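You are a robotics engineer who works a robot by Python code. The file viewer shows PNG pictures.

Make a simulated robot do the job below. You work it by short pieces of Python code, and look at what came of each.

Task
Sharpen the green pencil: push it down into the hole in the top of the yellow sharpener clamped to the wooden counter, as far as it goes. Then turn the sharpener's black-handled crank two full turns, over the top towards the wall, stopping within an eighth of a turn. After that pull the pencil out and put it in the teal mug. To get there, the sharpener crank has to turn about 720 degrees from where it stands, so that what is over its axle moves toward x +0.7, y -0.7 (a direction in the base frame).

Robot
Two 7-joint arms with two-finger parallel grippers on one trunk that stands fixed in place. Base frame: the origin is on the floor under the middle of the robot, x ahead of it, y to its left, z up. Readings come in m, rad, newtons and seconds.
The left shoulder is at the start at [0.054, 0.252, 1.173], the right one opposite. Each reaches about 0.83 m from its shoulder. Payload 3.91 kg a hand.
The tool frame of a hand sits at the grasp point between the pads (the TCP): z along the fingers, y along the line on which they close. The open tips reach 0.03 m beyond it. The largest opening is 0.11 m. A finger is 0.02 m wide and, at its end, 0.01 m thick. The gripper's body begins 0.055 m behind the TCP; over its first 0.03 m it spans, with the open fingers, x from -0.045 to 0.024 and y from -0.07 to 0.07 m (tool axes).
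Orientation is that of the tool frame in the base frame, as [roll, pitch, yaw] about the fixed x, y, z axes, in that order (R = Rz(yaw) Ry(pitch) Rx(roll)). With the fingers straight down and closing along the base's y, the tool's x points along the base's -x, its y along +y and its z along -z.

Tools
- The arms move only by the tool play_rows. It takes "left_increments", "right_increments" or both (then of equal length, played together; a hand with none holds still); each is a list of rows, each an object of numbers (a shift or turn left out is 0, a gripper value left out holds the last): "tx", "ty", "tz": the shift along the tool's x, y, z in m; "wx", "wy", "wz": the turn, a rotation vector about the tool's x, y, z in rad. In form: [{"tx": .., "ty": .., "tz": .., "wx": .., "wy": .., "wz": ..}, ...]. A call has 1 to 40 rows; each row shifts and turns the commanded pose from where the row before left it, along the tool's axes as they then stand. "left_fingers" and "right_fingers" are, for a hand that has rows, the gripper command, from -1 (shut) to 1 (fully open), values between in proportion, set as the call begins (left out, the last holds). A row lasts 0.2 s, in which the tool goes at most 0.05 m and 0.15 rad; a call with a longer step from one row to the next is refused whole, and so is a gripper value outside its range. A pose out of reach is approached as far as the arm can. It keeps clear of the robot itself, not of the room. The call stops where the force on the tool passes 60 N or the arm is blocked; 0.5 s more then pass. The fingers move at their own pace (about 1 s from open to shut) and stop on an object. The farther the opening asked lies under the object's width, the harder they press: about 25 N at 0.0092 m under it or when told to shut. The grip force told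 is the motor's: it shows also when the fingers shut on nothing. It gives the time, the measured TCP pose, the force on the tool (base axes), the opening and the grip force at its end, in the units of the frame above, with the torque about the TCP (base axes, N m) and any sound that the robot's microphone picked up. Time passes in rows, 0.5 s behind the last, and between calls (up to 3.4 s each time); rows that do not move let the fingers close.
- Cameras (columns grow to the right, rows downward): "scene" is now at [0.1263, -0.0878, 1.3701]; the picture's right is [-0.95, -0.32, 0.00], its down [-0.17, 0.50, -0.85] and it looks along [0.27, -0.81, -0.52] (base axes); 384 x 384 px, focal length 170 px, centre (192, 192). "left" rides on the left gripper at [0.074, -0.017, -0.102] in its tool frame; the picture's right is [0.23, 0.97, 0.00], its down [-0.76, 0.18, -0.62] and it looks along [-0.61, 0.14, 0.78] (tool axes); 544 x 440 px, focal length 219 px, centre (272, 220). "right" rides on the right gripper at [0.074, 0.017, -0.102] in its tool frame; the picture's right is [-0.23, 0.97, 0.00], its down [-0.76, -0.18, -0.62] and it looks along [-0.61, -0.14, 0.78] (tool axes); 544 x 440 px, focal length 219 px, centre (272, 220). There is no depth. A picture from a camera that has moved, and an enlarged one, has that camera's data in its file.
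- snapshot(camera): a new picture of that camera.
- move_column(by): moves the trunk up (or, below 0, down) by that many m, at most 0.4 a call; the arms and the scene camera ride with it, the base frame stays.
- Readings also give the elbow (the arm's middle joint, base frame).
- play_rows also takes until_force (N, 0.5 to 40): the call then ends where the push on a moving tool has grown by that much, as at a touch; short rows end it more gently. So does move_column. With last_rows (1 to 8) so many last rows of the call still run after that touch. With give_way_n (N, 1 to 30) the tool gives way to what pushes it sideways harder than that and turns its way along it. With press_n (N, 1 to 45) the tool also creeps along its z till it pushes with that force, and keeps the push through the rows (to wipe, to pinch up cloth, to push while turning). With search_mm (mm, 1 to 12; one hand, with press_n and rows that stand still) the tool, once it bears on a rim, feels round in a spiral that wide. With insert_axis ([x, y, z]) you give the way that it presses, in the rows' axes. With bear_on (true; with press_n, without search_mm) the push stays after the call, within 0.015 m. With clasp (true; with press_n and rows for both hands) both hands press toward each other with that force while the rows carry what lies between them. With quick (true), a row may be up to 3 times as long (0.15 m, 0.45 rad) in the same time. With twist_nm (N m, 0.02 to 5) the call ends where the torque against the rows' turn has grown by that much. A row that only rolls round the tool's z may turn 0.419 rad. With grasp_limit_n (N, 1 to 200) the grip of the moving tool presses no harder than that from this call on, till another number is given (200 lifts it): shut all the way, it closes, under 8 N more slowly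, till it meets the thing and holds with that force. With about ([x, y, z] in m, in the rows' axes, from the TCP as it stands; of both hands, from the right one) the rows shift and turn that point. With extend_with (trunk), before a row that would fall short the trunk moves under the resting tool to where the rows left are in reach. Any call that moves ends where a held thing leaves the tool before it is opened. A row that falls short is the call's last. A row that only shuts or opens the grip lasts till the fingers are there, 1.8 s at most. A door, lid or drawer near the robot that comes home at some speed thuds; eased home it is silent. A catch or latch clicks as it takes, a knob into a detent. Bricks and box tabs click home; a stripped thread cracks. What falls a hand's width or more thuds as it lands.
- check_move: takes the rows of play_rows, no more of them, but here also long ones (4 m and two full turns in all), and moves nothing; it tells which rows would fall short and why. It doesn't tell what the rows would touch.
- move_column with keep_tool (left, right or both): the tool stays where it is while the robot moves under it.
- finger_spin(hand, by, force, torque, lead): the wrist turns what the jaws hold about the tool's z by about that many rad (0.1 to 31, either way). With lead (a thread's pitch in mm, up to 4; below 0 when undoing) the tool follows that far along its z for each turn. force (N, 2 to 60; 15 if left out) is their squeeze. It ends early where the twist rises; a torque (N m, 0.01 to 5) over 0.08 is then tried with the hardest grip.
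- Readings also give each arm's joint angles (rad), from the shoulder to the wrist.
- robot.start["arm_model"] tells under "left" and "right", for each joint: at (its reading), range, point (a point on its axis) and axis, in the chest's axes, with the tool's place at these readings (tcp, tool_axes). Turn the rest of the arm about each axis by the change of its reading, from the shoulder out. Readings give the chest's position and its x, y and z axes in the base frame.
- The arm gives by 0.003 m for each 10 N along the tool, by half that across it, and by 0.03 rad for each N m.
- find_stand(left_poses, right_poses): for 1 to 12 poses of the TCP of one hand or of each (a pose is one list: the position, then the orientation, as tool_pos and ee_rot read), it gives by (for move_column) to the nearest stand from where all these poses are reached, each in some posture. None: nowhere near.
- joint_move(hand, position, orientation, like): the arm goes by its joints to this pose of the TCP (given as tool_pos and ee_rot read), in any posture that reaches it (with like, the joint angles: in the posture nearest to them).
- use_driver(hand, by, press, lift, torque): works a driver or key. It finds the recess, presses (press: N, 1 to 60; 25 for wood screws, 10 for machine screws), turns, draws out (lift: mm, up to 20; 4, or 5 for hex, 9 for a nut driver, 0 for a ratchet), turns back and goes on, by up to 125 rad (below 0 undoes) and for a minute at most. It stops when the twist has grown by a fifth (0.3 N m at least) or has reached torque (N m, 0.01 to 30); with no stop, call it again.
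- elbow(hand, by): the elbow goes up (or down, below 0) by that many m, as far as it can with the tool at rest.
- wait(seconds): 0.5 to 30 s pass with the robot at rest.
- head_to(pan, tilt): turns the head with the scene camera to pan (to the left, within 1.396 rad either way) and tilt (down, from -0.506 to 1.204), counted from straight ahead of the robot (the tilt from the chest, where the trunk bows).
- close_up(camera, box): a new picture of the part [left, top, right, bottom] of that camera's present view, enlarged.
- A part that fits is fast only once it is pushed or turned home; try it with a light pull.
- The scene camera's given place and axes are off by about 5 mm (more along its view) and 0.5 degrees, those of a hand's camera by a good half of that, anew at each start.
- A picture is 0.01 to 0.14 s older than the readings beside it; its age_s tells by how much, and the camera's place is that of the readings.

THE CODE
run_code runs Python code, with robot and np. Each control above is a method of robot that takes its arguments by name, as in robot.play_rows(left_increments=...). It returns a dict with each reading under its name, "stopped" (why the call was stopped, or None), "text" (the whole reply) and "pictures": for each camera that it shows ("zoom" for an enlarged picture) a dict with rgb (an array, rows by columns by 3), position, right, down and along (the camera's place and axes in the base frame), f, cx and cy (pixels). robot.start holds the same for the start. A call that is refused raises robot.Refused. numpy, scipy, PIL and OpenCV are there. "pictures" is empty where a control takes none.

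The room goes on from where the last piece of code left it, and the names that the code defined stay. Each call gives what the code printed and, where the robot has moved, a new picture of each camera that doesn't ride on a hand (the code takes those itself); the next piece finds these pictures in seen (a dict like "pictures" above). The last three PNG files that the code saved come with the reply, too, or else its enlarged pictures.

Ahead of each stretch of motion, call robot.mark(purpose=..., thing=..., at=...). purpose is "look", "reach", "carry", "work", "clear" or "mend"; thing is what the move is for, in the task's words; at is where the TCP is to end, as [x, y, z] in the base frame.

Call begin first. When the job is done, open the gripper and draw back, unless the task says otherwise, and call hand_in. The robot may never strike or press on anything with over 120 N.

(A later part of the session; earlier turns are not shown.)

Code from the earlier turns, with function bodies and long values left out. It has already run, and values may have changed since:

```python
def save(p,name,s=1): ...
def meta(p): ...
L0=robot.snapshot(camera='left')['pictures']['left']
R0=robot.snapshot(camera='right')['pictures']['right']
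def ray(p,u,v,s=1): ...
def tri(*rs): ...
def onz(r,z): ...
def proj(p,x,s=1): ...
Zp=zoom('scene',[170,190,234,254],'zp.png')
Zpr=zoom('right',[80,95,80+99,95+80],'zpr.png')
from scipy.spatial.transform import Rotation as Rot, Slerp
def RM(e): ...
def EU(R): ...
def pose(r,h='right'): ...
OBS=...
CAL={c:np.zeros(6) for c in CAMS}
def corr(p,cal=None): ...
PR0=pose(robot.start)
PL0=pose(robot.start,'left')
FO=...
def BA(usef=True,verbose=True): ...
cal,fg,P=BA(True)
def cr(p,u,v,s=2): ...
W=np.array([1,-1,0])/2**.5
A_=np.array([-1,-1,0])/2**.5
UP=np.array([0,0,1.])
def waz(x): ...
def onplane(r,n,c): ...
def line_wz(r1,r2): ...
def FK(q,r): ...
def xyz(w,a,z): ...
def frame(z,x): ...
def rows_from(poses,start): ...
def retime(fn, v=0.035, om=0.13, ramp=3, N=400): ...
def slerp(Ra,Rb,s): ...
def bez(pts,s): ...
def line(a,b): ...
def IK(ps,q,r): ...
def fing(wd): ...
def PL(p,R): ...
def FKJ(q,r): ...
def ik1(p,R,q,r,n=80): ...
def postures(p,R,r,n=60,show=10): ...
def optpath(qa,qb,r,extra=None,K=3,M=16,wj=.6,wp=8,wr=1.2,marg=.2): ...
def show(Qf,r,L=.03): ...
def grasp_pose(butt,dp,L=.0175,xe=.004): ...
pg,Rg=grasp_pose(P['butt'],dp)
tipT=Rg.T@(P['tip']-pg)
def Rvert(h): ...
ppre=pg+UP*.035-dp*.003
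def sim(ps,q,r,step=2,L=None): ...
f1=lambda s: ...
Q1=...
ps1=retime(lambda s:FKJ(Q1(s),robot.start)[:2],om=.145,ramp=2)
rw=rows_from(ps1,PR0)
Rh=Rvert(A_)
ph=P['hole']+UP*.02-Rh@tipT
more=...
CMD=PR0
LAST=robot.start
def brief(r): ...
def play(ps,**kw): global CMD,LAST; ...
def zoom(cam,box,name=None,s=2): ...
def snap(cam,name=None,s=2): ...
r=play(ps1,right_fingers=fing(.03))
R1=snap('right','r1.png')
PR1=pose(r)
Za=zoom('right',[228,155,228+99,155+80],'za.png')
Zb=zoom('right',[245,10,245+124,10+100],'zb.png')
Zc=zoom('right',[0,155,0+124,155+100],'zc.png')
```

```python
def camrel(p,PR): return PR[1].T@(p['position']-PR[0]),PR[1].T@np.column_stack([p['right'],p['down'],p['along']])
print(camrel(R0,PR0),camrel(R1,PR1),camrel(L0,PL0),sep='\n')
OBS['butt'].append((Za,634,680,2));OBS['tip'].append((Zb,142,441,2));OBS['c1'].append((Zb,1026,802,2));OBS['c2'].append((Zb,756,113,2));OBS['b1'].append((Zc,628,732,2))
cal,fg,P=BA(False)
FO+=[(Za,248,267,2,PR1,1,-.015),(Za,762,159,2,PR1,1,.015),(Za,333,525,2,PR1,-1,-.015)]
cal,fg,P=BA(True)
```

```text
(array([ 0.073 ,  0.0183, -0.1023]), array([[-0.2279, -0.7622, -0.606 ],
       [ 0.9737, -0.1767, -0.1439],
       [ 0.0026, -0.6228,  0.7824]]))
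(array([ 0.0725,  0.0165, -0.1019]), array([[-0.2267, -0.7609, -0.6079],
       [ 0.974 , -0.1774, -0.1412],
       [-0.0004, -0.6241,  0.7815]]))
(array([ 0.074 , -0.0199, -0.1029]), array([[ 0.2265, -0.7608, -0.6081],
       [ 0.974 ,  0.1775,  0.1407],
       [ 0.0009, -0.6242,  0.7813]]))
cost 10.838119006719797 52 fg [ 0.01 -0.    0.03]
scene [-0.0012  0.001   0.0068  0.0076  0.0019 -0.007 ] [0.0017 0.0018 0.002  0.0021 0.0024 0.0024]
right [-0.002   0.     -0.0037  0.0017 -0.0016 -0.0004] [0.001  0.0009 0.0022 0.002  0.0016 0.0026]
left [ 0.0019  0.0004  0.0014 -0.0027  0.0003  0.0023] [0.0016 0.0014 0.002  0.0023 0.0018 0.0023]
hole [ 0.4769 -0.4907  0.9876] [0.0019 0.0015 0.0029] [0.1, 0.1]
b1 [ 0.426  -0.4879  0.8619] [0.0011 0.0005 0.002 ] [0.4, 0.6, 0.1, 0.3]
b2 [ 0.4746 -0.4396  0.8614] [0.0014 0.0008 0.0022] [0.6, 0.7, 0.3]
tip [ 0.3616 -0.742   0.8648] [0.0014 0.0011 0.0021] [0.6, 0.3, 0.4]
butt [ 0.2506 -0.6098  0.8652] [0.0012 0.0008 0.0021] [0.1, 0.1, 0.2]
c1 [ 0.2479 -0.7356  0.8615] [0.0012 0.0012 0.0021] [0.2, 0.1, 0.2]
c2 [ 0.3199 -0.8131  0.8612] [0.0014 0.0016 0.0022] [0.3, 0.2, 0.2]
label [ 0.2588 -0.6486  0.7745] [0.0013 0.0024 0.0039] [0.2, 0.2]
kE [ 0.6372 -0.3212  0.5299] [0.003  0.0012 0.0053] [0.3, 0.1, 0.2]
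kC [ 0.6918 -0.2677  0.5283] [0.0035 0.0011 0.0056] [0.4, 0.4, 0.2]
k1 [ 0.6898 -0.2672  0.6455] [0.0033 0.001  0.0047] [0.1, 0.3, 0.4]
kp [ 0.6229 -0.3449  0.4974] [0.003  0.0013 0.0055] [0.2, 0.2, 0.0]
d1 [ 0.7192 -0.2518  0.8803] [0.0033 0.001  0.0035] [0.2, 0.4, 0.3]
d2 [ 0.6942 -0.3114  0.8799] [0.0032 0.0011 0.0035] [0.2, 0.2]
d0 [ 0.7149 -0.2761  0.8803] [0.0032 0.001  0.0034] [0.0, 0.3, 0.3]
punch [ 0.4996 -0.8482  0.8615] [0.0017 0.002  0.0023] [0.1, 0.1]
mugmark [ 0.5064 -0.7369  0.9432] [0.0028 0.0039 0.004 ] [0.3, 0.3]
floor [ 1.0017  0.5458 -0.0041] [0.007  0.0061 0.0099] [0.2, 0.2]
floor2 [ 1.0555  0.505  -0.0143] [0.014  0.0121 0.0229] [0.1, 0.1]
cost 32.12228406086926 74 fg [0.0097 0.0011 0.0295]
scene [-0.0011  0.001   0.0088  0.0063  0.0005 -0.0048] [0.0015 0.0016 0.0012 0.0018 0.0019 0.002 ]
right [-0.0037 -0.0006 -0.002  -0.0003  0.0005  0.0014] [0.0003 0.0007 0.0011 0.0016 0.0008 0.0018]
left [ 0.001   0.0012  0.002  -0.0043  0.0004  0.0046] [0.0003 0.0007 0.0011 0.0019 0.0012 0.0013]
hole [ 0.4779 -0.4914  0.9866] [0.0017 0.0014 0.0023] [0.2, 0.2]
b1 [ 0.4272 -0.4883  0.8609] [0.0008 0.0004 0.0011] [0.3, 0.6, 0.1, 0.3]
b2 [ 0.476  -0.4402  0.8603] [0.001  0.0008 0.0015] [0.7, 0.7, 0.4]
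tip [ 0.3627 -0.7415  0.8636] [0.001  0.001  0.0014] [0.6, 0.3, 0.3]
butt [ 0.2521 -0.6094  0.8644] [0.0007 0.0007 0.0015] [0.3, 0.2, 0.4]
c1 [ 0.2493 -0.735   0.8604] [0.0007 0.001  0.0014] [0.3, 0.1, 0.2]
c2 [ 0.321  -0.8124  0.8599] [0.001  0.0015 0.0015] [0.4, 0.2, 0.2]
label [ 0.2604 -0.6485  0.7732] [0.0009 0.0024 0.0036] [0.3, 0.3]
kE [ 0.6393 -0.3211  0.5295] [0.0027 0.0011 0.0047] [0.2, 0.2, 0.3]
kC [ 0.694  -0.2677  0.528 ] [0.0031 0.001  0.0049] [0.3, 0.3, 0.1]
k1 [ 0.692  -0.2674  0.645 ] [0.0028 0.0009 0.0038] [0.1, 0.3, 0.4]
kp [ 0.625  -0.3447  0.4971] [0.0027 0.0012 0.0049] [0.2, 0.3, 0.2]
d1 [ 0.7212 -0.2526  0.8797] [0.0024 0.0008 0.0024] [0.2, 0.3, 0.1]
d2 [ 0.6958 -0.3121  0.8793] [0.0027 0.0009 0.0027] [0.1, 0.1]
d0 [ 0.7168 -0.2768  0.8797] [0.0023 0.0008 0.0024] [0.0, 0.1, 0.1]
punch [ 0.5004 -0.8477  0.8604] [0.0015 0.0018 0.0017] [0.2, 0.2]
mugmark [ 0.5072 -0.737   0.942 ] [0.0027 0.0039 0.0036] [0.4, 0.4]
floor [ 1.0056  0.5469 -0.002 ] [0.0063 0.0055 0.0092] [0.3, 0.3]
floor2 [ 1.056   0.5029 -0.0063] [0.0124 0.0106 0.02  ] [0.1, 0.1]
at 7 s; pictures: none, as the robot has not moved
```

```python
CT=np.array([.074,.0172,-.102]);CR=Rot.from_matrix(np.array([[-0.2267,-0.761,-0.608],[0.974,-0.1772,-0.1415],[0,-0.6242,0.7813]])).as_matrix()
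def toolfromcam(p):
    M=np.diag([1,-1,1.]);ct,cr_=(CT,CR) if p['cam']=='right' else (M@CT,M@CR@np.diag([-1,1,1.]))
    R=Rot.from_matrix(np.column_stack([p['right'],p['down'],p['along']])@cr_.T).as_matrix();return p['position']-R@ct,R
print(toolfromcam(R0)[0],PR0[0],toolfromcam(R1)[0],PR1[0],CMD[0],FKJ(LAST['right_joint angles'],LAST)[0])
print(Rot.from_matrix(toolfromcam(R1)[1]@CMD[1].T).as_rotvec())
FO=[(f[0],f[1],f[2],f[3],toolfromcam(f[0]),f[5],f[6]) for f in FO]
cal,fg,P=BA(True);CAL.update(cal);zc=P['c1'][2]
for o in [(Zpr,215,0),(Zpr,1088,470),(Zp,0,573),(Za,450,508),(Za,450,535),(Zc,900,835),(Zc,900,855)]:
    print('edge',waz(onz(cr(*o),zc)))
print('lower edge',line_wz(cr(Za,450,652),cr(Zp,200,566)),line_wz(cr(Za,450,652),cr(Zpr,870,280)))
for n in('butt','tip','hole','b1','b2'): print(n,waz(P[n]))
```

```text
[ 0.2934 -0.3172  1.2802] [ 0.2926 -0.318   1.28  ] [ 0.2451 -0.6006  0.9098] [ 0.2451 -0.6016  0.9111] [ 0.244 -0.602  0.911] [ 0.244  -0.602   0.9104]
[ 0.0014 -0.0034 -0.0034]
cost 19.018511728394866 74 fg [0.0097 0.001  0.0308]
scene [-0.0018  0.0004  0.0104  0.0047  0.0014 -0.0058] [0.0015 0.0015 0.0012 0.0018 0.0019 0.002 ]
right [-0.0033 -0.0003 -0.0009  0.0015 -0.0004  0.0011] [0.0002 0.0007 0.0009 0.0016 0.0007 0.0016]
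left [-0.0022  0.0004  0.0026 -0.0036  0.0033  0.0056] [0.0003 0.0007 0.0009 0.0019 0.0012 0.0012]
hole [ 0.477  -0.4908  0.9869] [0.0016 0.0014 0.0022] [0.0, 0.0]
b1 [ 0.427  -0.4887  0.8602] [0.0007 0.0004 0.001 ] [0.4, 0.8, 0.3, 0.4]
b2 [ 0.4754 -0.4403  0.8602] [0.001  0.0007 0.0014] [0.5, 0.7, 0.4]
tip [ 0.3626 -0.7415  0.8631] [0.001  0.001  0.0013] [0.6, 0.4, 0.3]
butt [ 0.2521 -0.6096  0.8638] [0.0006 0.0007 0.0014] [0.2, 0.2, 0.3]
c1 [ 0.2492 -0.7348  0.86  ] [0.0007 0.001  0.0012] [0.2, 0.0, 0.2]
c2 [ 0.3209 -0.8122  0.8595] [0.001  0.0014 0.0014] [0.3, 0.2, 0.2]
label [ 0.2601 -0.6481  0.7734] [0.0009 0.0024 0.0036] [0.2, 0.2]
kE [ 0.6381 -0.3213  0.5295] [0.0028 0.0011 0.0047] [0.3, 0.2, 0.3]
kC [ 0.6926 -0.2679  0.528 ] [0.0032 0.001  0.0049] [0.4, 0.4, 0.0]
k1 [ 0.6903 -0.2677  0.6455] [0.0028 0.0009 0.0038] [0.1, 0.3, 0.4]
kp [ 0.6239 -0.3449  0.4968] [0.0028 0.0012 0.005 ] [0.2, 0.2, 0.2]
d1 [ 0.7187 -0.2529  0.8807] [0.0024 0.0007 0.0023] [0.3, 0.3, 0.2]
d2 [ 0.6938 -0.3122  0.8799] [0.0027 0.0009 0.0026] [0.2, 0.2]
d0 [ 0.7143 -0.2771  0.8806] [0.0023 0.0008 0.0022] [0.2, 0.2, 0.2]
punch [ 0.5    -0.8472  0.8599] [0.0014 0.0018 0.0016] [0.1, 0.1]
mugmark [ 0.5071 -0.7368  0.9412] [0.0027 0.0039 0.0036] [0.2, 0.2]
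floor [ 1.0067  0.5497 -0.0084] [0.0067 0.0061 0.0102] [0.2, 0.2]
floor2 [ 1.0667  0.5141 -0.0292] [0.013  0.0112 0.0209] [0.1, 0.1]
edge [0.6276 0.3266 0.86  ]
edge [0.6269 0.158  0.86  ]
edge [0.6272 0.1099 0.86  ]
edge [0.628 0.242 0.86 ]
edge [0.6259 0.2416 0.86  ]
edge [0.6265 0.0792 0.86  ]
edge [0.6243 0.0792 0.86  ]
lower edge [0.6271 0.8306] [0.6293 0.8244]
butt [0.6093 0.2528 0.8638]
tip [0.7807 0.2679 0.8631]
hole [0.6843 0.0097 0.9869]
b1 [0.6475 0.0436 0.8602]
b2 [ 0.6475 -0.0249  0.8602]
at 7 s; pictures: none, as the robot has not moved
```

```python
off=CMD[0]-toolfromcam(R1)[0];print(off)
dp=P['tip']-P['butt'];dp[2]=0;dp/=np.linalg.norm(dp)
butt=P['butt']+off;butt[2]=.8642
pg,Rg=grasp_pose(butt,dp,L=.016,xe=.004);print(waz(pg))
robot.mark(purpose='reach',thing='green pencil',at=pg.tolist())
a=CMD
ps=retime(lambda s:(bez([a[0],pg+UP*.012-dp*.001,pg],s),slerp(a[1],Rg,s)),v=.005,ramp=1)
r=play(ps,right_fingers=fing(.02),until_force=4)
Zd=zoom('right',[228,155,228+99,155+80],'zd.png')
```

```text
[-0.0011 -0.0014  0.0012]
[0.5987 0.2536 0.8781]
stop: None t 8.5 tcp [0.5981 0.2536 0.8782] err mm [-0.6 -0.   0.1] rot err [0.0037 0.0014 0.001 ] F [ 0.8  0.4 -0.2] T [-0.01 -0.02  0.01] w 0.02 0.1 q [0.812, 1.93, -1.541, 2.325, -0.262, -1.11, -0.648] elb [0.42 0.39 1.25]
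{"right joints allow a turn about the tool's z of": [4.887, -3.491]}
at 9 s; pictures: scene, zd.png
```

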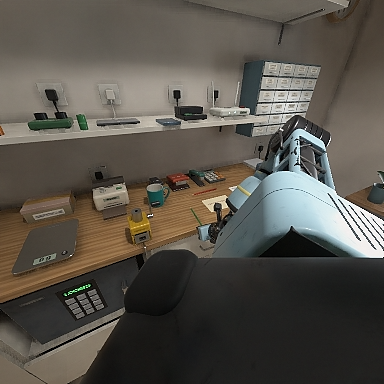

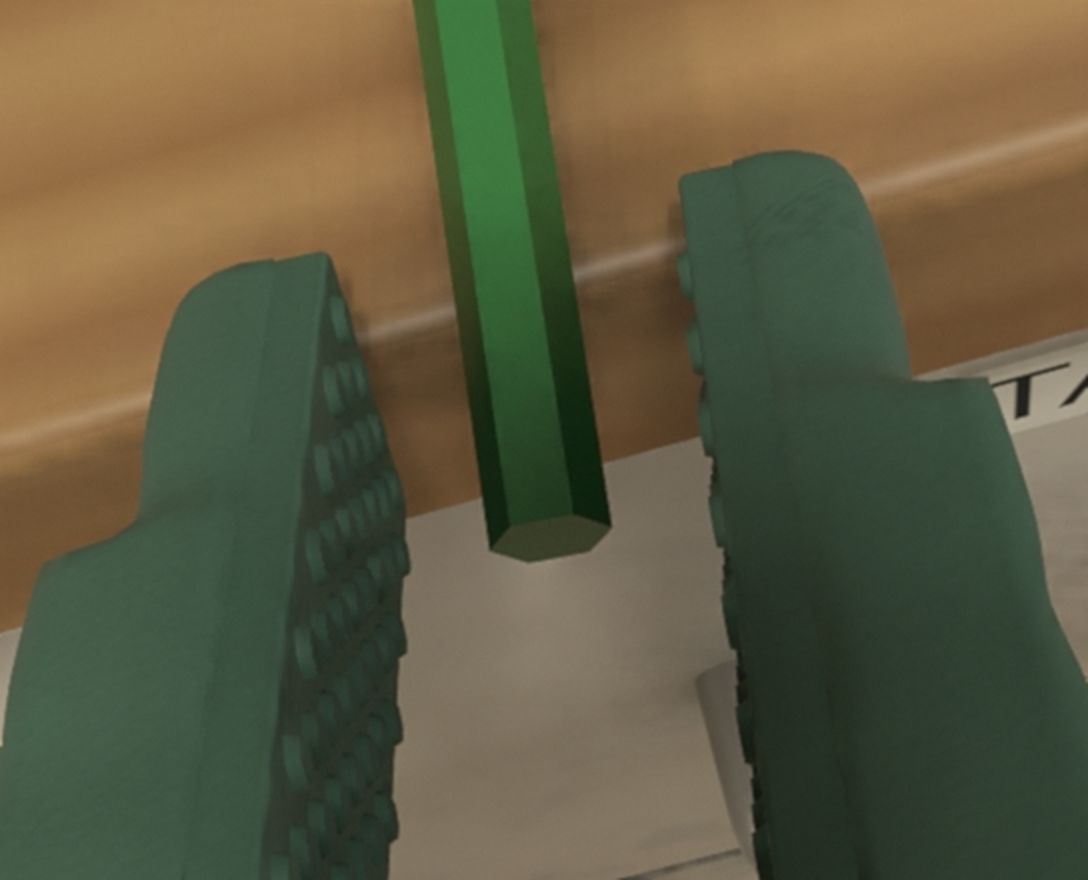

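```python
def tray(p,u,v,s=2):
    q=dict(p);q['position']=CT;q['right'],q['down'],q['along']=CR.T
    return ray(corr(q),u,v,s)
def wray(p,PR,u,v,s=2):
    o,d=tray(p,u,v,s);return PR[0]+PR[1]@o,PR[1]@d
x,e=tri(wray(Zd,CMD,550,538),wray(Za,a,634,680),cr(Zp,406,467),cr(Zpr,630,137));print(waz(x),e,CMD[1].T@(x-CMD[0]))
Ze=zoom('scene',[170,190,234,254],'ze.png')
```

```text
[0.6107 0.2541 0.8614] [0.4, 0.3, 0.2, 0.6] [-0.0069 -0.0006  0.0194]
at 9 s; pictures: ze.png
```

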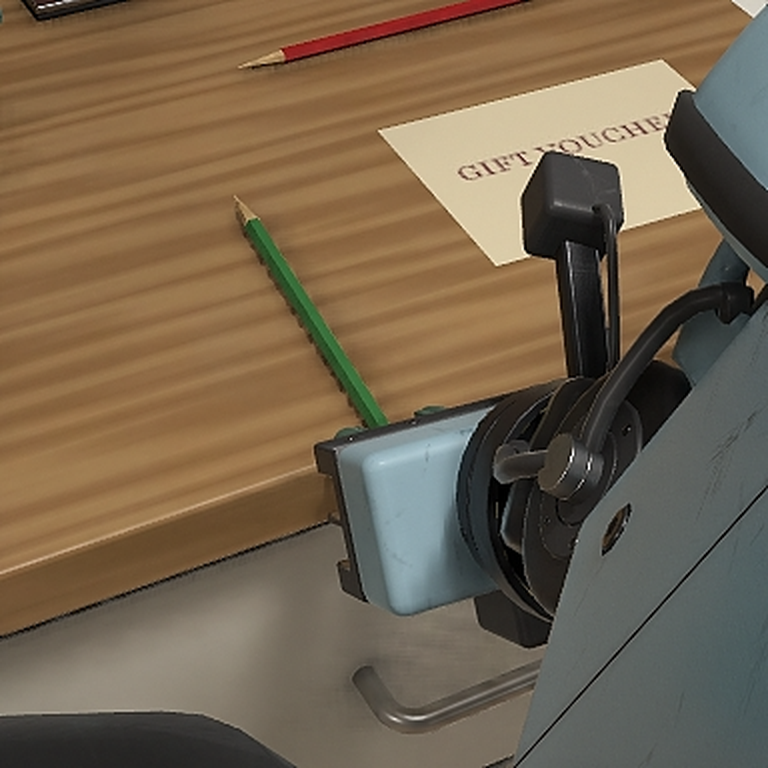

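```python
r=play([CMD],right_fingers=-1)
Zd2=zoom('right',[228,155,228+99,155+80],'zd.png');R2=snap('right','r2.png')
```

```text
stop: None t 9.1 tcp [0.5979 0.2536 0.8782] err mm [-0.9  0.   0.1] rot err [ 0.0044 -0.0005  0.0038] F [-0.6 -0.5  0. ] T [0.04 0.01 0.  ] w 0.0059 25.0 q [0.812, 1.93, -1.541, 2.325, -0.262, -1.11, -0.648] elb [0.42 0.39 1.26]
{'left_mean force': [-0.05, -0.07, 0.0], 'right_mean force': [0.03, 0.1, 0.24], "right joints allow a turn about the tool's z of": [4.887, -3.491]}
at 9 s; pictures: scene, zd.png, r2.png
```

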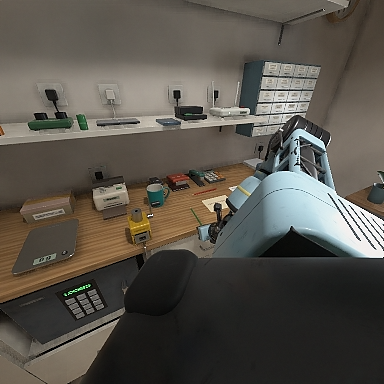

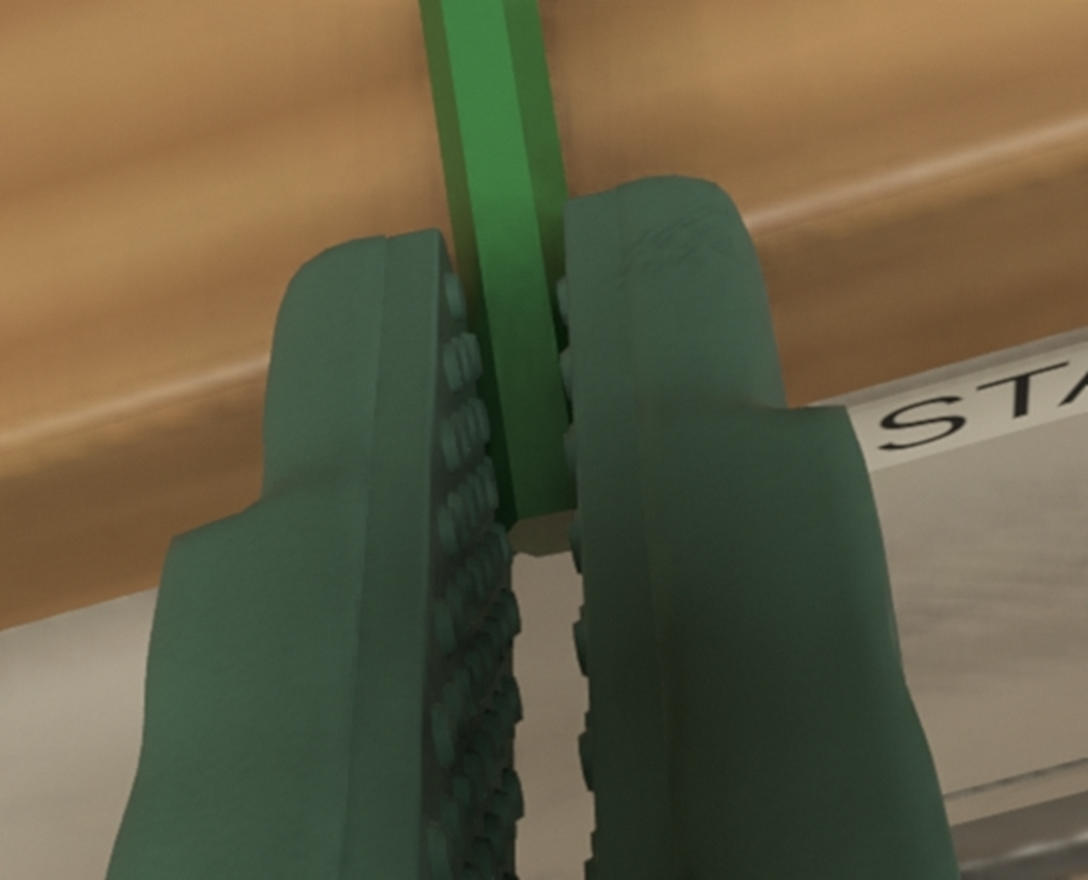

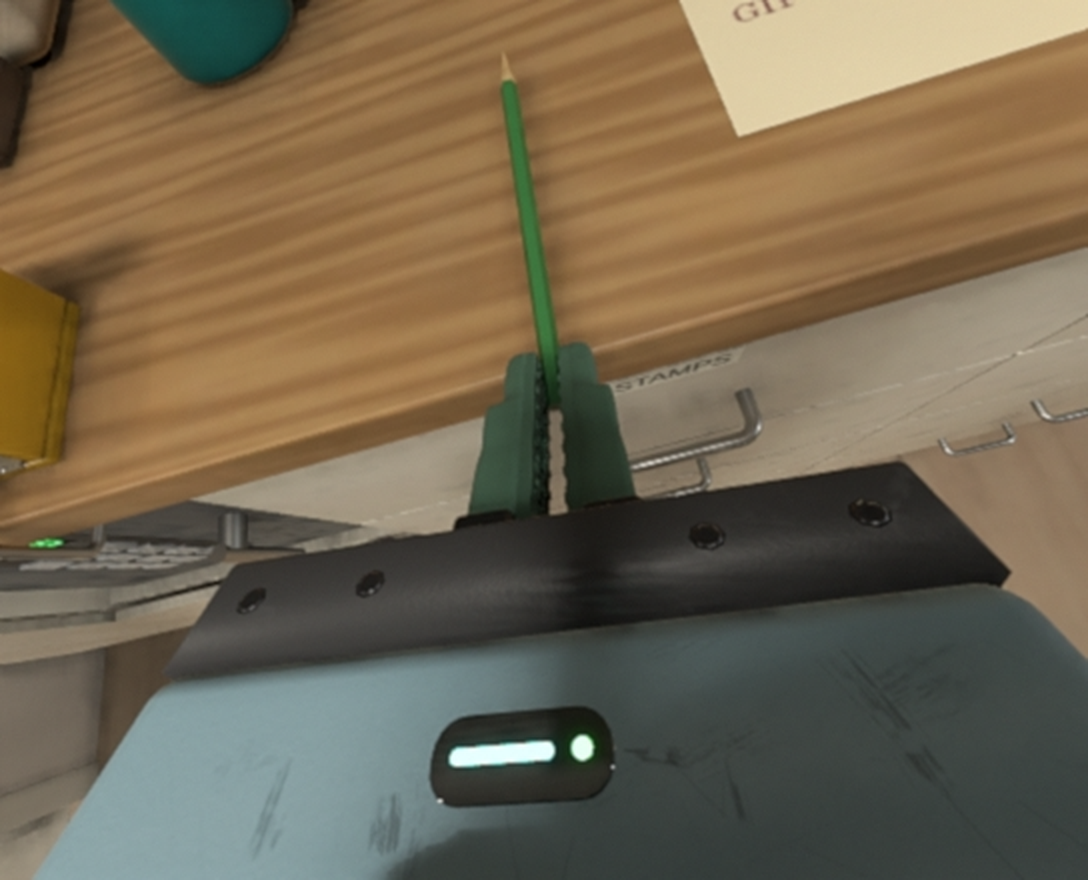

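```python
Zt0=zoom('right',[205,0,205+99,80],'zt0.png')
tipT=CMD[1].T@(P['tip']+off-CMD[0]);dT=CMD[1].T@dp;print(tipT,dT)
Rh=Rvert(A_);a=CMD;t0=a[0]+a[1]@tipT;t1=P['hole']+UP*.016
def sm(s): return s*s*(3-2*s)
def f2(s):
    R=slerp(a[1],Rh,sm(s));t=bez([t0,t0+UP*.16+W*.01,t1+UP*.11+W*.03+A_*.03,t1],s);return t-R@tipT,R
ps2=retime(f2,v=.03,om=.13);print(len(ps2))
sim(ps2,LAST['right_joint angles'],LAST,1,tipT)
print([waz(p).round(2) for p,R in ps2[::2]])
print(robot.check_move(right_increments=rows_from(ps2,CMD))['text'])
```

```text
[0.0936 0.     0.1577] [0.5736 0.     0.8192]
23
[ 0.81  1.95 -1.53  2.34 -0.24 -1.1  -0.66] 0.0 elb [0.42 0.39 1.26] tip [0.781 0.27  0.872] z [ 0.82  0.07 -0.57] x [0.57 0.05 0.82]
[ 0.82  1.99 -1.5   2.37 -0.2  -1.08 -0.68] 0.0 elb [0.41 0.39 1.27] tip [0.782 0.268 0.885] z [ 0.81  0.07 -0.58] x [0.58 0.06 0.82]
[ 0.84  2.06 -1.44  2.41 -0.11 -1.05 -0.72] 0.0 elb [0.4  0.39 1.29] tip [0.782 0.265 0.903] z [ 0.8   0.08 -0.59] x [0.59 0.08 0.8 ]
[ 0.85  2.13 -1.34  2.46  0.06 -1.   -0.77] 0.0 elb [0.39 0.39 1.31] tip [0.781 0.259 0.924] z [ 0.78  0.08 -0.62] x [0.61 0.13 0.78]
[ 0.85  2.19 -1.22  2.5   0.26 -0.96 -0.82] 0.0 elb [0.37 0.39 1.33] tip [0.779 0.251 0.942] z [ 0.75  0.08 -0.66] x [0.63 0.19 0.75]
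[ 0.84  2.25 -1.08  2.51  0.48 -0.92 -0.87] 0.0 elb [0.36 0.38 1.35] tip [0.776 0.241 0.958] z [ 0.72  0.08 -0.69] x [0.66 0.25 0.71]
[ 0.81  2.3  -0.93  2.5   0.73 -0.88 -0.92] 0.0 elb [0.36 0.37 1.37] tip [0.774 0.231 0.972] z [ 0.68  0.08 -0.73] x [0.68 0.32 0.66]
[ 0.78  2.36 -0.79  2.46  0.98 -0.84 -0.98] 0.0 elb [0.35 0.36 1.39] tip [0.77  0.22  0.985] z [ 0.63  0.07 -0.77] x [0.69 0.4  0.6 ]
[ 0.75  2.41 -0.67  2.41  1.24 -0.81 -1.05] 0.0 elb [0.34 0.35 1.4 ] tip [0.767 0.208 0.996] z [ 0.58  0.05 -0.81] x [0.7  0.47 0.54]
[ 0.72  2.44 -0.56  2.33  1.5  -0.81 -1.15] 0.0 elb [0.34 0.34 1.41] tip [0.763 0.195 1.007] z [ 0.53  0.03 -0.85] x [0.7  0.55 0.46]
[ 0.7   2.44 -0.47  2.23  1.73 -0.86 -1.23] 0.0 elb [0.34 0.33 1.41] tip [0.758 0.181 1.018] z [ 0.47  0.   -0.88] x [0.69 0.63 0.37]
[ 0.68  2.41 -0.38  2.13  1.92 -0.94 -1.28] 0.0 elb [0.35 0.33 1.41] tip [0.753 0.166 1.027] z [ 0.41 -0.03 -0.91] x [0.66 0.7  0.27]
[ 0.65  2.39 -0.3   2.01  2.06 -1.02 -1.29] 0.0 elb [0.36 0.33 1.41] tip [0.748 0.151 1.035] z [ 0.35 -0.08 -0.93] x [0.63 0.76 0.17]
[ 0.6   2.36 -0.24  1.9   2.17 -1.09 -1.29] 0.0 elb [0.37 0.32 1.41] tip [0.742 0.136 1.041] z [ 0.29 -0.13 -0.95] x [0.58 0.81 0.06]
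[ 0.56  2.34 -0.18  1.8   2.28 -1.14 -1.27] 0.0 elb [0.38 0.32 1.4 ] tip [0.736 0.12  1.046] z [ 0.23 -0.19 -0.96] x [ 0.52  0.85 -0.04]
[ 0.51  2.32 -0.13  1.7   2.37 -1.19 -1.24] 0.0 elb [0.39 0.31 1.4 ] tip [0.73  0.104 1.05 ] z [ 0.18 -0.25 -0.95] x [ 0.45  0.88 -0.15]
[ 0.47  2.3  -0.1   1.61  2.45 -1.22 -1.21] 0.0 elb [0.4  0.31 1.39] tip [0.724 0.088 1.052] z [ 0.13 -0.31 -0.94] x [ 0.37  0.9  -0.25]
[ 0.43  2.28 -0.07  1.54  2.52 -1.24 -1.17] 0.0 elb [0.41 0.3  1.39] tip [0.717 0.071 1.051] z [ 0.09 -0.38 -0.92] x [ 0.28  0.9  -0.34]
[ 0.4   2.25 -0.06  1.49  2.58 -1.24 -1.12] 0.0 elb [0.42 0.3  1.38] tip [0.709 0.054 1.048] z [ 0.05 -0.44 -0.89] x [ 0.19  0.88 -0.43]
[ 0.38  2.21 -0.06  1.48  2.64 -1.22 -1.06] 0.0 elb [0.43 0.31 1.37] tip [0.7   0.035 1.039] z [ 0.02 -0.51 -0.86] x [ 0.1   0.86 -0.51]
[ 0.39  2.17 -0.08  1.51  2.66 -1.17 -1.01] 0.0 elb [0.43 0.31 1.36] tip [0.692 0.019 1.024] z [ 0.   -0.56 -0.83] x [ 0.02  0.83 -0.56]
[ 0.39  2.16 -0.09  1.54  2.66 -1.13 -1.  ] 0.0 elb [0.44 0.32 1.35] tip [0.686 0.012 1.01 ] z [ 0.   -0.57 -0.82] x [ 0.    0.82 -0.57]
[ 0.4   2.15 -0.1   1.56  2.66 -1.1  -0.99] 0.0 elb [0.44 0.32 1.35] tip [0.684 0.01  1.003] z [ 0.   -0.57 -0.82] x [ 0.    0.82 -0.57]
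[array([0.6 , 0.25, 0.89]), array([0.6 , 0.25, 0.92]), array([0.6 , 0.22, 0.98]), array([0.6 , 0.19, 1.03]), array([0.61, 0.16, 1.07]), array([0.62, 0.12, 1.12]), array([0.63, 0.09, 1.17]), array([0.65, 0.07, 1.2 ]), array([0.67, 0.05, 1.22]), array([0.68, 0.04, 1.23]), array([0.69, 0.03, 1.21]), array([0.68, 0.02, 1.19])]
every row is in reach
at 9 s; pictures: scene, zt0.png
```

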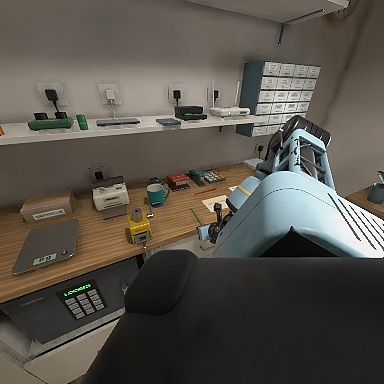

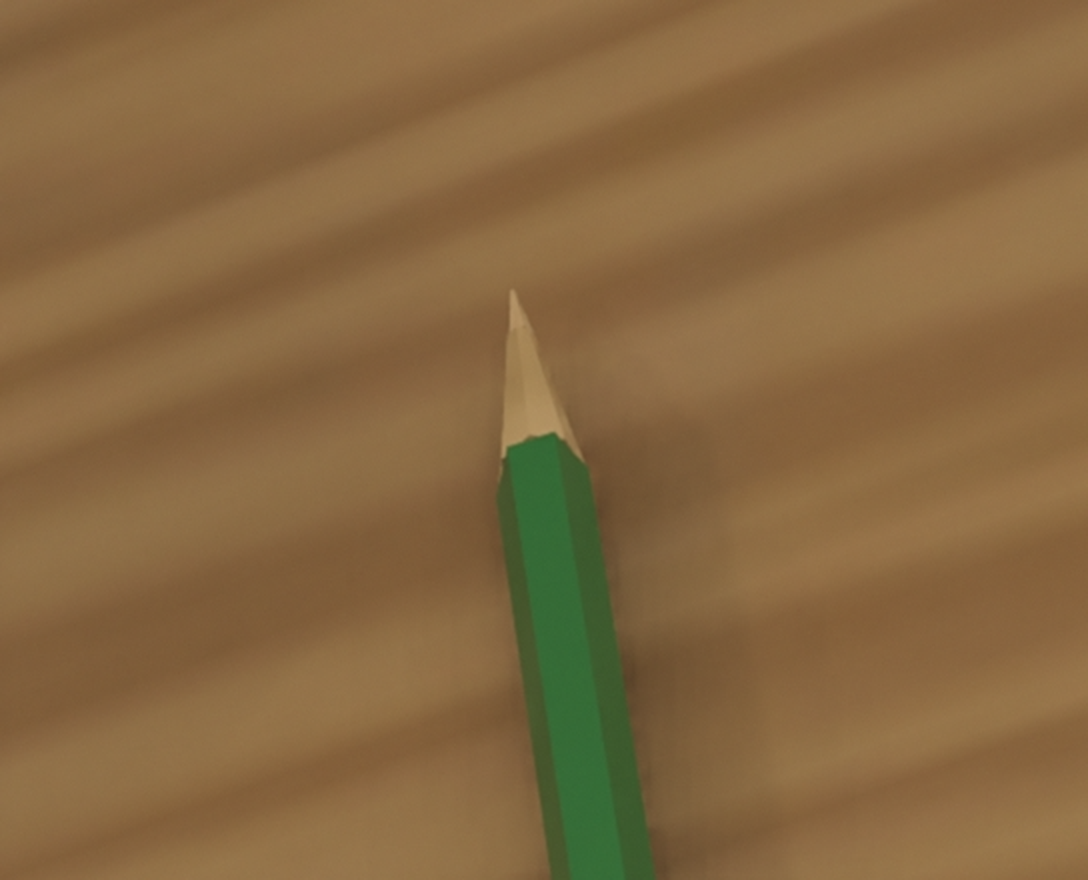

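```python
def hdir(ang): return A_*np.cos(np.radians(ang))-W*np.sin(np.radians(ang))
Rh=Rvert(hdir(20))
def f2(s):
    R=slerp(a[1],Rh,sm(s));t=bez([t0,t0+UP*.15+W*.04+A_*.01,t1+UP*.11+W*.03+A_*.03,t1],s);return t-R@tipT,R
ps2=retime(f2,v=.03,om=.13);print(len(ps2))
sim(ps2,LAST['right_joint angles'],LAST,2,tipT)
c=robot.check_move(right_increments=rows_from(ps2,CMD))['text'];print(c)
if 'every row' in c:
    robot.mark(purpose='carry',thing='green pencil',at=ps2[-1][0].tolist())
    r=play(ps2)
    R3=snap('right','r3.png');Zt1=zoom('right',[205,0,205+99,80],'zt1.png');Zs1=zoom('scene',[100,160,176,236],'zs1.png',3)
```

```text
24
[ 0.82  1.95 -1.53  2.34 -0.24 -1.1  -0.66] 0.0 elb [0.42 0.39 1.26] tip [0.783 0.27  0.871] z [ 0.82  0.07 -0.57] x [0.57 0.05 0.82]
[ 0.84  2.05 -1.44  2.39 -0.1  -1.03 -0.72] 0.0 elb [0.4  0.39 1.29] tip [0.788 0.267 0.902] z [ 0.8   0.08 -0.59] x [0.59 0.09 0.8 ]
[ 0.86  2.16 -1.21  2.46  0.27 -0.97 -0.81] 0.0 elb [0.38 0.39 1.32] tip [0.79  0.253 0.94 ] z [ 0.76  0.09 -0.65] x [0.62 0.23 0.75]
[ 0.85  2.22 -0.93  2.46  0.72 -0.95 -0.89] 0.0 elb [0.37 0.38 1.34] tip [0.786 0.234 0.969] z [ 0.69  0.09 -0.72] x [0.64 0.39 0.66]
[ 0.82  2.24 -0.66  2.38  1.15 -0.99 -0.96] 0.0 elb [0.37 0.37 1.36] tip [0.78  0.212 0.993] z [ 0.61  0.07 -0.79] x [0.63 0.56 0.54]
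[ 0.77  2.21 -0.41  2.23  1.5  -1.08 -0.98] 0.0 elb [0.38 0.36 1.36] tip [0.771 0.186 1.014] z [ 0.52  0.02 -0.85] x [0.58 0.73 0.37]
[ 0.68  2.17 -0.2   2.05  1.75 -1.18 -0.94] 0.0 elb [0.4  0.35 1.36] tip [0.76  0.158 1.03 ] z [ 0.43 -0.05 -0.9 ] x [0.48 0.86 0.18]
[ 0.58  2.16 -0.05  1.87  1.94 -1.23 -0.87] 0.0 elb [0.41 0.34 1.36] tip [0.748 0.129 1.041] z [ 0.34 -0.15 -0.93] x [ 0.35  0.94 -0.02]
[ 0.51  2.15  0.04  1.73  2.09 -1.24 -0.78] 0.0 elb [0.42 0.33 1.36] tip [0.735 0.099 1.048] z [ 0.28 -0.25 -0.93] x [ 0.18  0.96 -0.21]
[ 0.48  2.12  0.07  1.64  2.2  -1.23 -0.65] 0.0 elb [0.43 0.33 1.35] tip [0.72  0.068 1.049] z [ 0.23 -0.37 -0.9 ] x [ 0.    0.93 -0.38]
[ 0.51  2.07  0.04  1.64  2.26 -1.16 -0.49] 0.0 elb [0.43 0.34 1.33] tip [0.701 0.035 1.038] z [ 0.2  -0.48 -0.85] x [-0.19  0.83 -0.52]
[ 0.58  2.01 -0.05  1.72  2.23 -1.05 -0.37] 0.0 elb [0.43 0.35 1.32] tip [0.686 0.012 1.01 ] z [ 0.2  -0.54 -0.82] x [-0.28  0.77 -0.57]
[ 0.58  2.01 -0.07  1.74  2.22 -1.04 -0.36] 0.0 elb [0.43 0.35 1.31] tip [0.684 0.01  1.003] z [ 0.2  -0.54 -0.82] x [-0.28  0.77 -0.57]
every row is in reach
stop: None t 14.4 tcp [0.6788 0.0238 1.1849] err mm [-0.8  1.  -0.9] rot err [ 0.0027 -0.0013 -0.0003] F [ 0.5 -0.5 -0.7] T [-0.01 -0.01 -0.04] w 0.0059 24.9 q [0.59, 1.958, -0.028, 1.74, 2.164, -1.082, -0.328] elb [0.44 0.35 1.3 ]
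{"right joints allow a turn about the tool's z of": [3.84, -2.793]}
at 14 s; pictures: scene, r3.png, zt1.png, zs1.png
```

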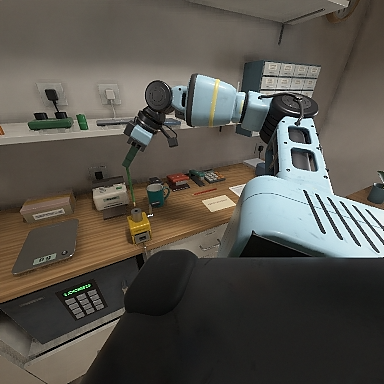

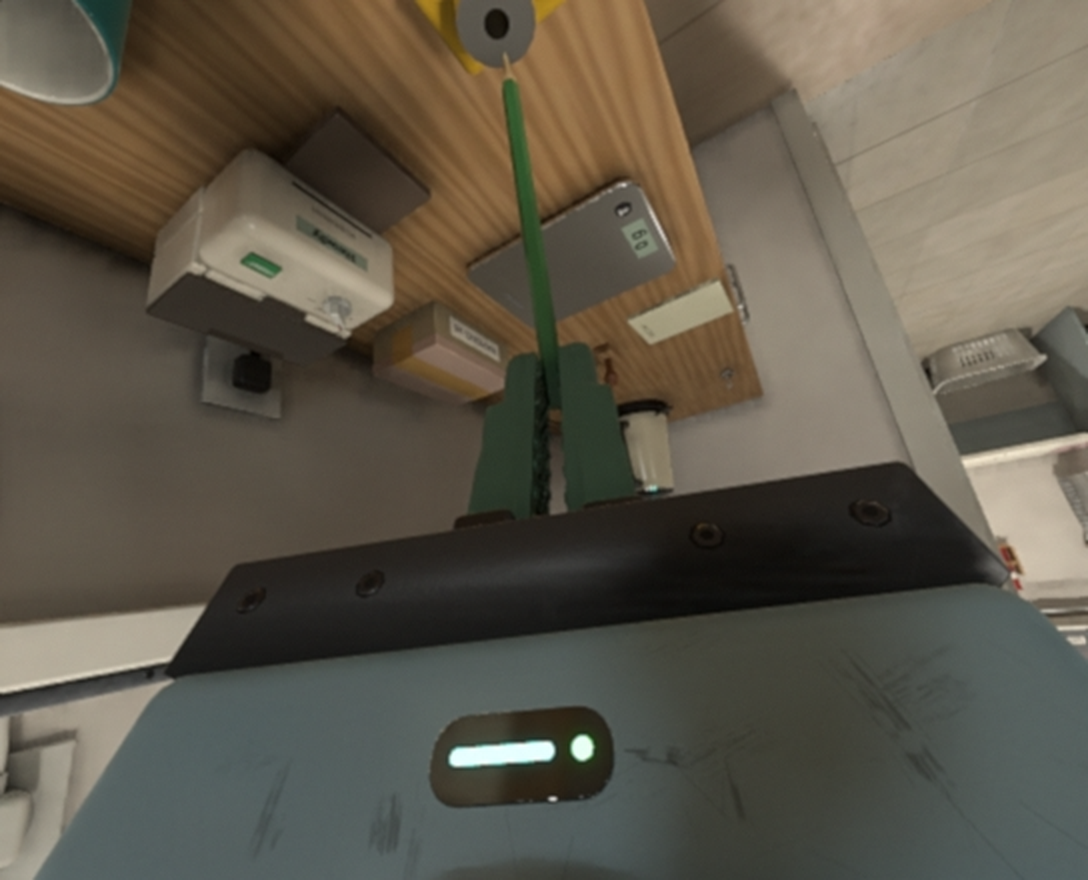

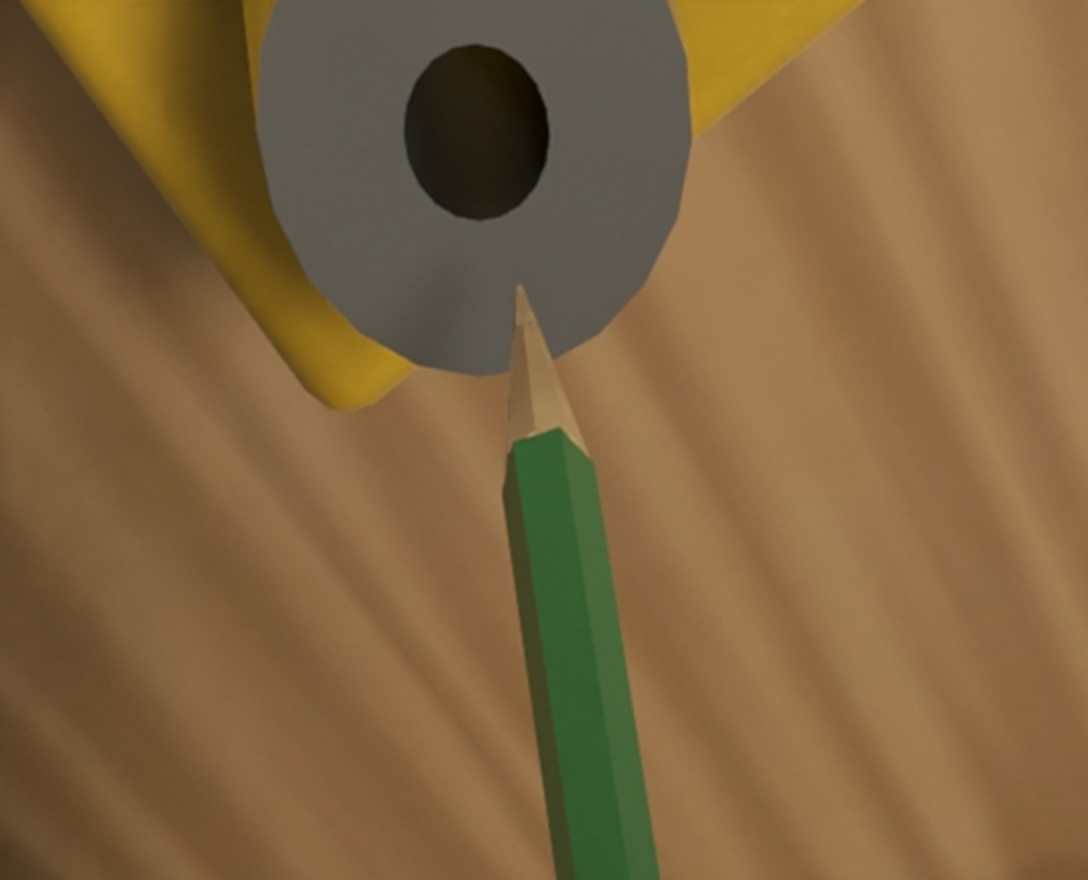

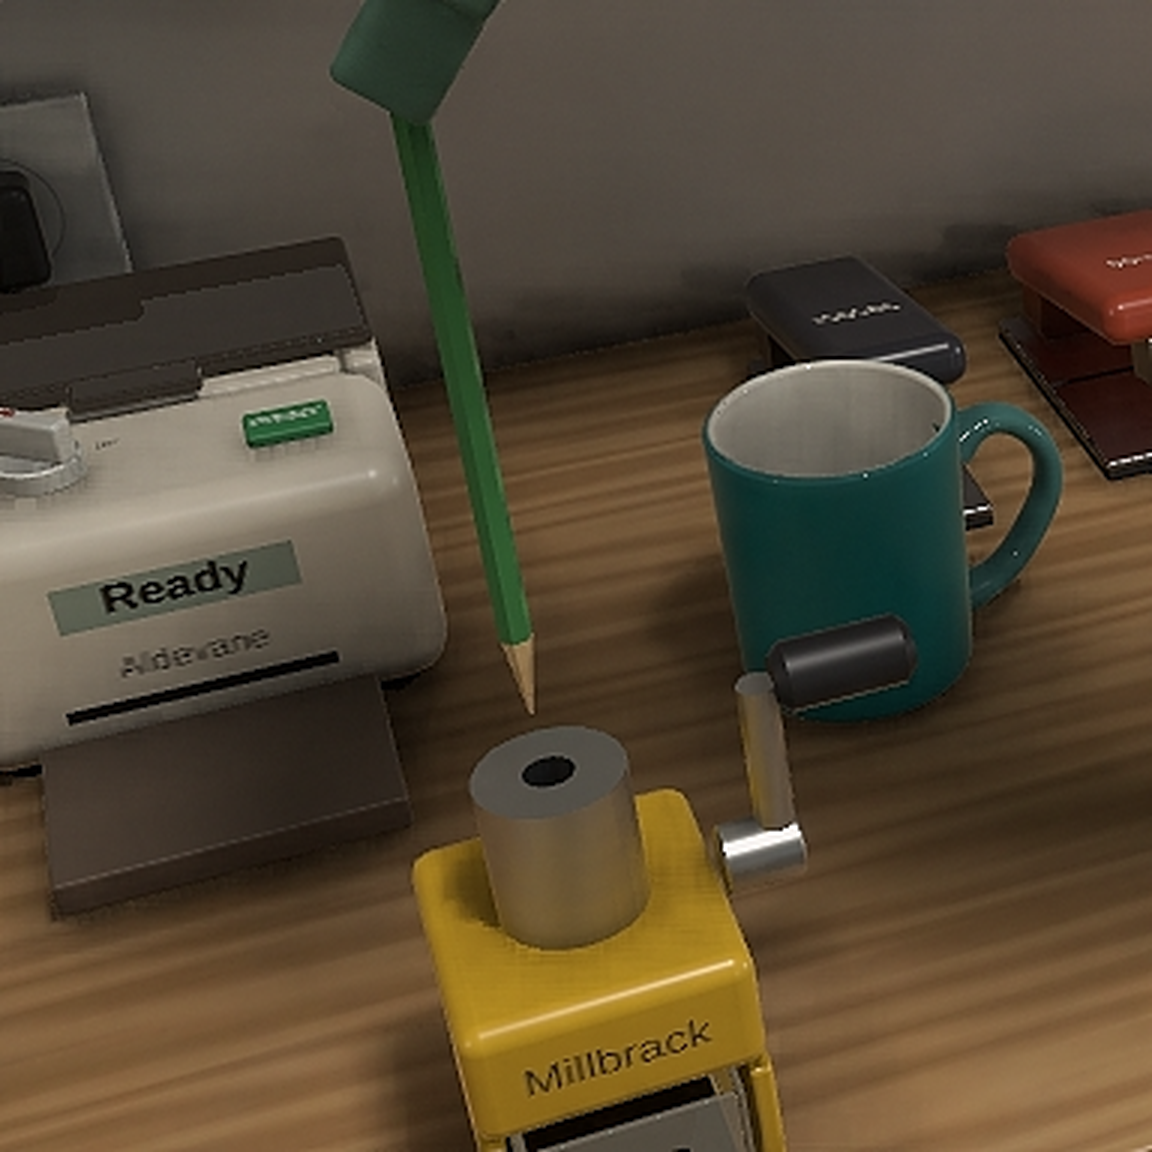

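```python
C3=CMD
tp,e1=tri(wray(Zt1,CMD,519,283),cr(Zs1,533,715,3));hl,e2=tri(wray(Zt1,CMD,477,133),cr(Zs1,548,771,3))
print(waz(tp),e1,waz(hl),e2,waz(hl-tp))
print('tipT',CMD[1].T@(tp-CMD[0]))
print('upper',waz(onplane(cr(Zs1,415,140,3),W,tp@W)))
print('grip pt',waz(CMD[0]+CMD[1]@(tipT-dT*.16)))
Zm1=zoom('right',[0,0,99,80],'zm1.png')
```

```text
[0.6842 0.0093 1.0036] [0.2, 0.2] [0.6855 0.0102 0.9858] [0.4, 0.4] [ 0.0013  0.001  -0.0178]
tipT [0.0929 0.0003 0.1574]
upper [0.6842 0.0095 1.1493]
grip pt [0.6843 0.0097 1.1629]
at 14 s; pictures: zm1.png
```

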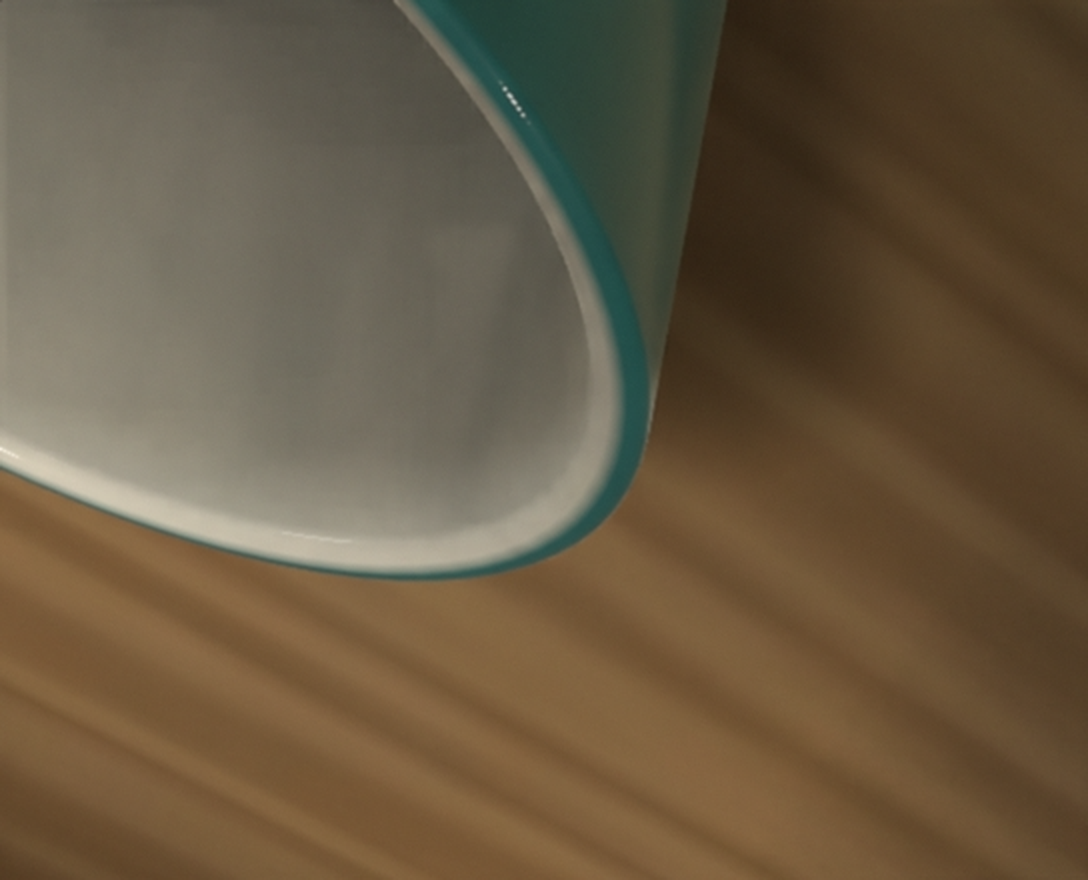

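```python
tipT=CMD[1].T@(tp-CMD[0]);HOLE=hl.copy()
dxy=hl-tp;dxy[2]=0;a=CMD
dz=np.cumsum([.004]*10+[.0022]*30)
ps=[(a[0]+dxy*min(1,d/.011)-UP*d,a[1]) for d in dz]
robot.mark(purpose='work',thing='green pencil into the sharpener hole',at=(a[0]+dxy-UP*.07).tolist())
r=play(ps,until_force=4);print(r['text'])
pm=pose(r);print('depth',HOLE[2]-(pm[0]+pm[1]@tipT)[2])
Zt2=zoom('right',[205,10,205+124,110],'zt2.png');Zs2=zoom('scene',[100,160,176,236],'zs2.png',3)
```

```text
stop: stopped in row 22 (right hand): the force on the tool changed by as much as was asked; the commanded pose now lies on the row's line, as far along as the tool got t 19.3 tcp [0.6815 0.0236 1.124 ] err mm [ 0.6 -0.1 44.2] rot err [ 0.0027 -0.0013 -0.0003] F [-0.   0.1 -0.7] T [-0.04 -0.01 -0.04] w 0.0059 25.3 q [0.654, 1.887, -0.199, 1.819, 2.066, -0.969, -0.319] elb [0.44 0.36 1.27]
{"right joints allow a turn about the tool's z of": [3.84, -2.793], 'stopped in row 22 (right hand)': "the force on the tool changed by as much as was asked; the commanded pose now lies on the row's line, as far along as the tool got"}
time_s: 19.3
left_tool_pos: [0.3595, -0.0717, 1.2489]
left_ee_rot: [-3.142, 0.0, -3.141]
left_contact_force: [-0.3, 0.0, -0.8]
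left_wrist_torque: [-0.04, 0.01, -0.01]
left_grip_width: 0.1098
left_grasp_force: 0.0
left_joint angles: [2.548, 0.005, -1.395, 1.454, -1.007, 1.785, -1.578]
left_elbow: [0.3334, 0.2224, 1.3571]
right_tool_pos: [0.4652, -0.4986, 1.124]
right_ee_rot: [3.139, 0.613, -2.707]
right_contact_force: [-0.1, -0.1, -0.7]
right_wrist_torque: [-0.02, 0.03, -0.04]
right_grip_width: 0.0059
right_grasp_force: 25.3
right_joint angles: [0.654, 1.887, -0.199, 1.819, 2.066, -0.969, -0.319]
right_elbow: [0.0588, -0.5685, 1.2745]
right joints allow a turn about the tool's z of: [3.84, -2.793]
trunk travel left (down, up): [-0.433, 0.081]
chest position: [0.0353, -0.0004, 1.1807]
chest axes: [[0.9199, 0.0, -0.3921], [0.0, 1.0, -0.0001], [0.3921, 0.0001, 0.9199]]
head pan, tilt: [-1.243, 0.552]
stopped in row 22 (right hand): the force on the tool changed by as much as was asked; the commanded pose now lies on the row's line, as far along as the tool got
depth 0.044049188143597484
at 19 s; pictures: scene, zt2.png, zs2.png
```

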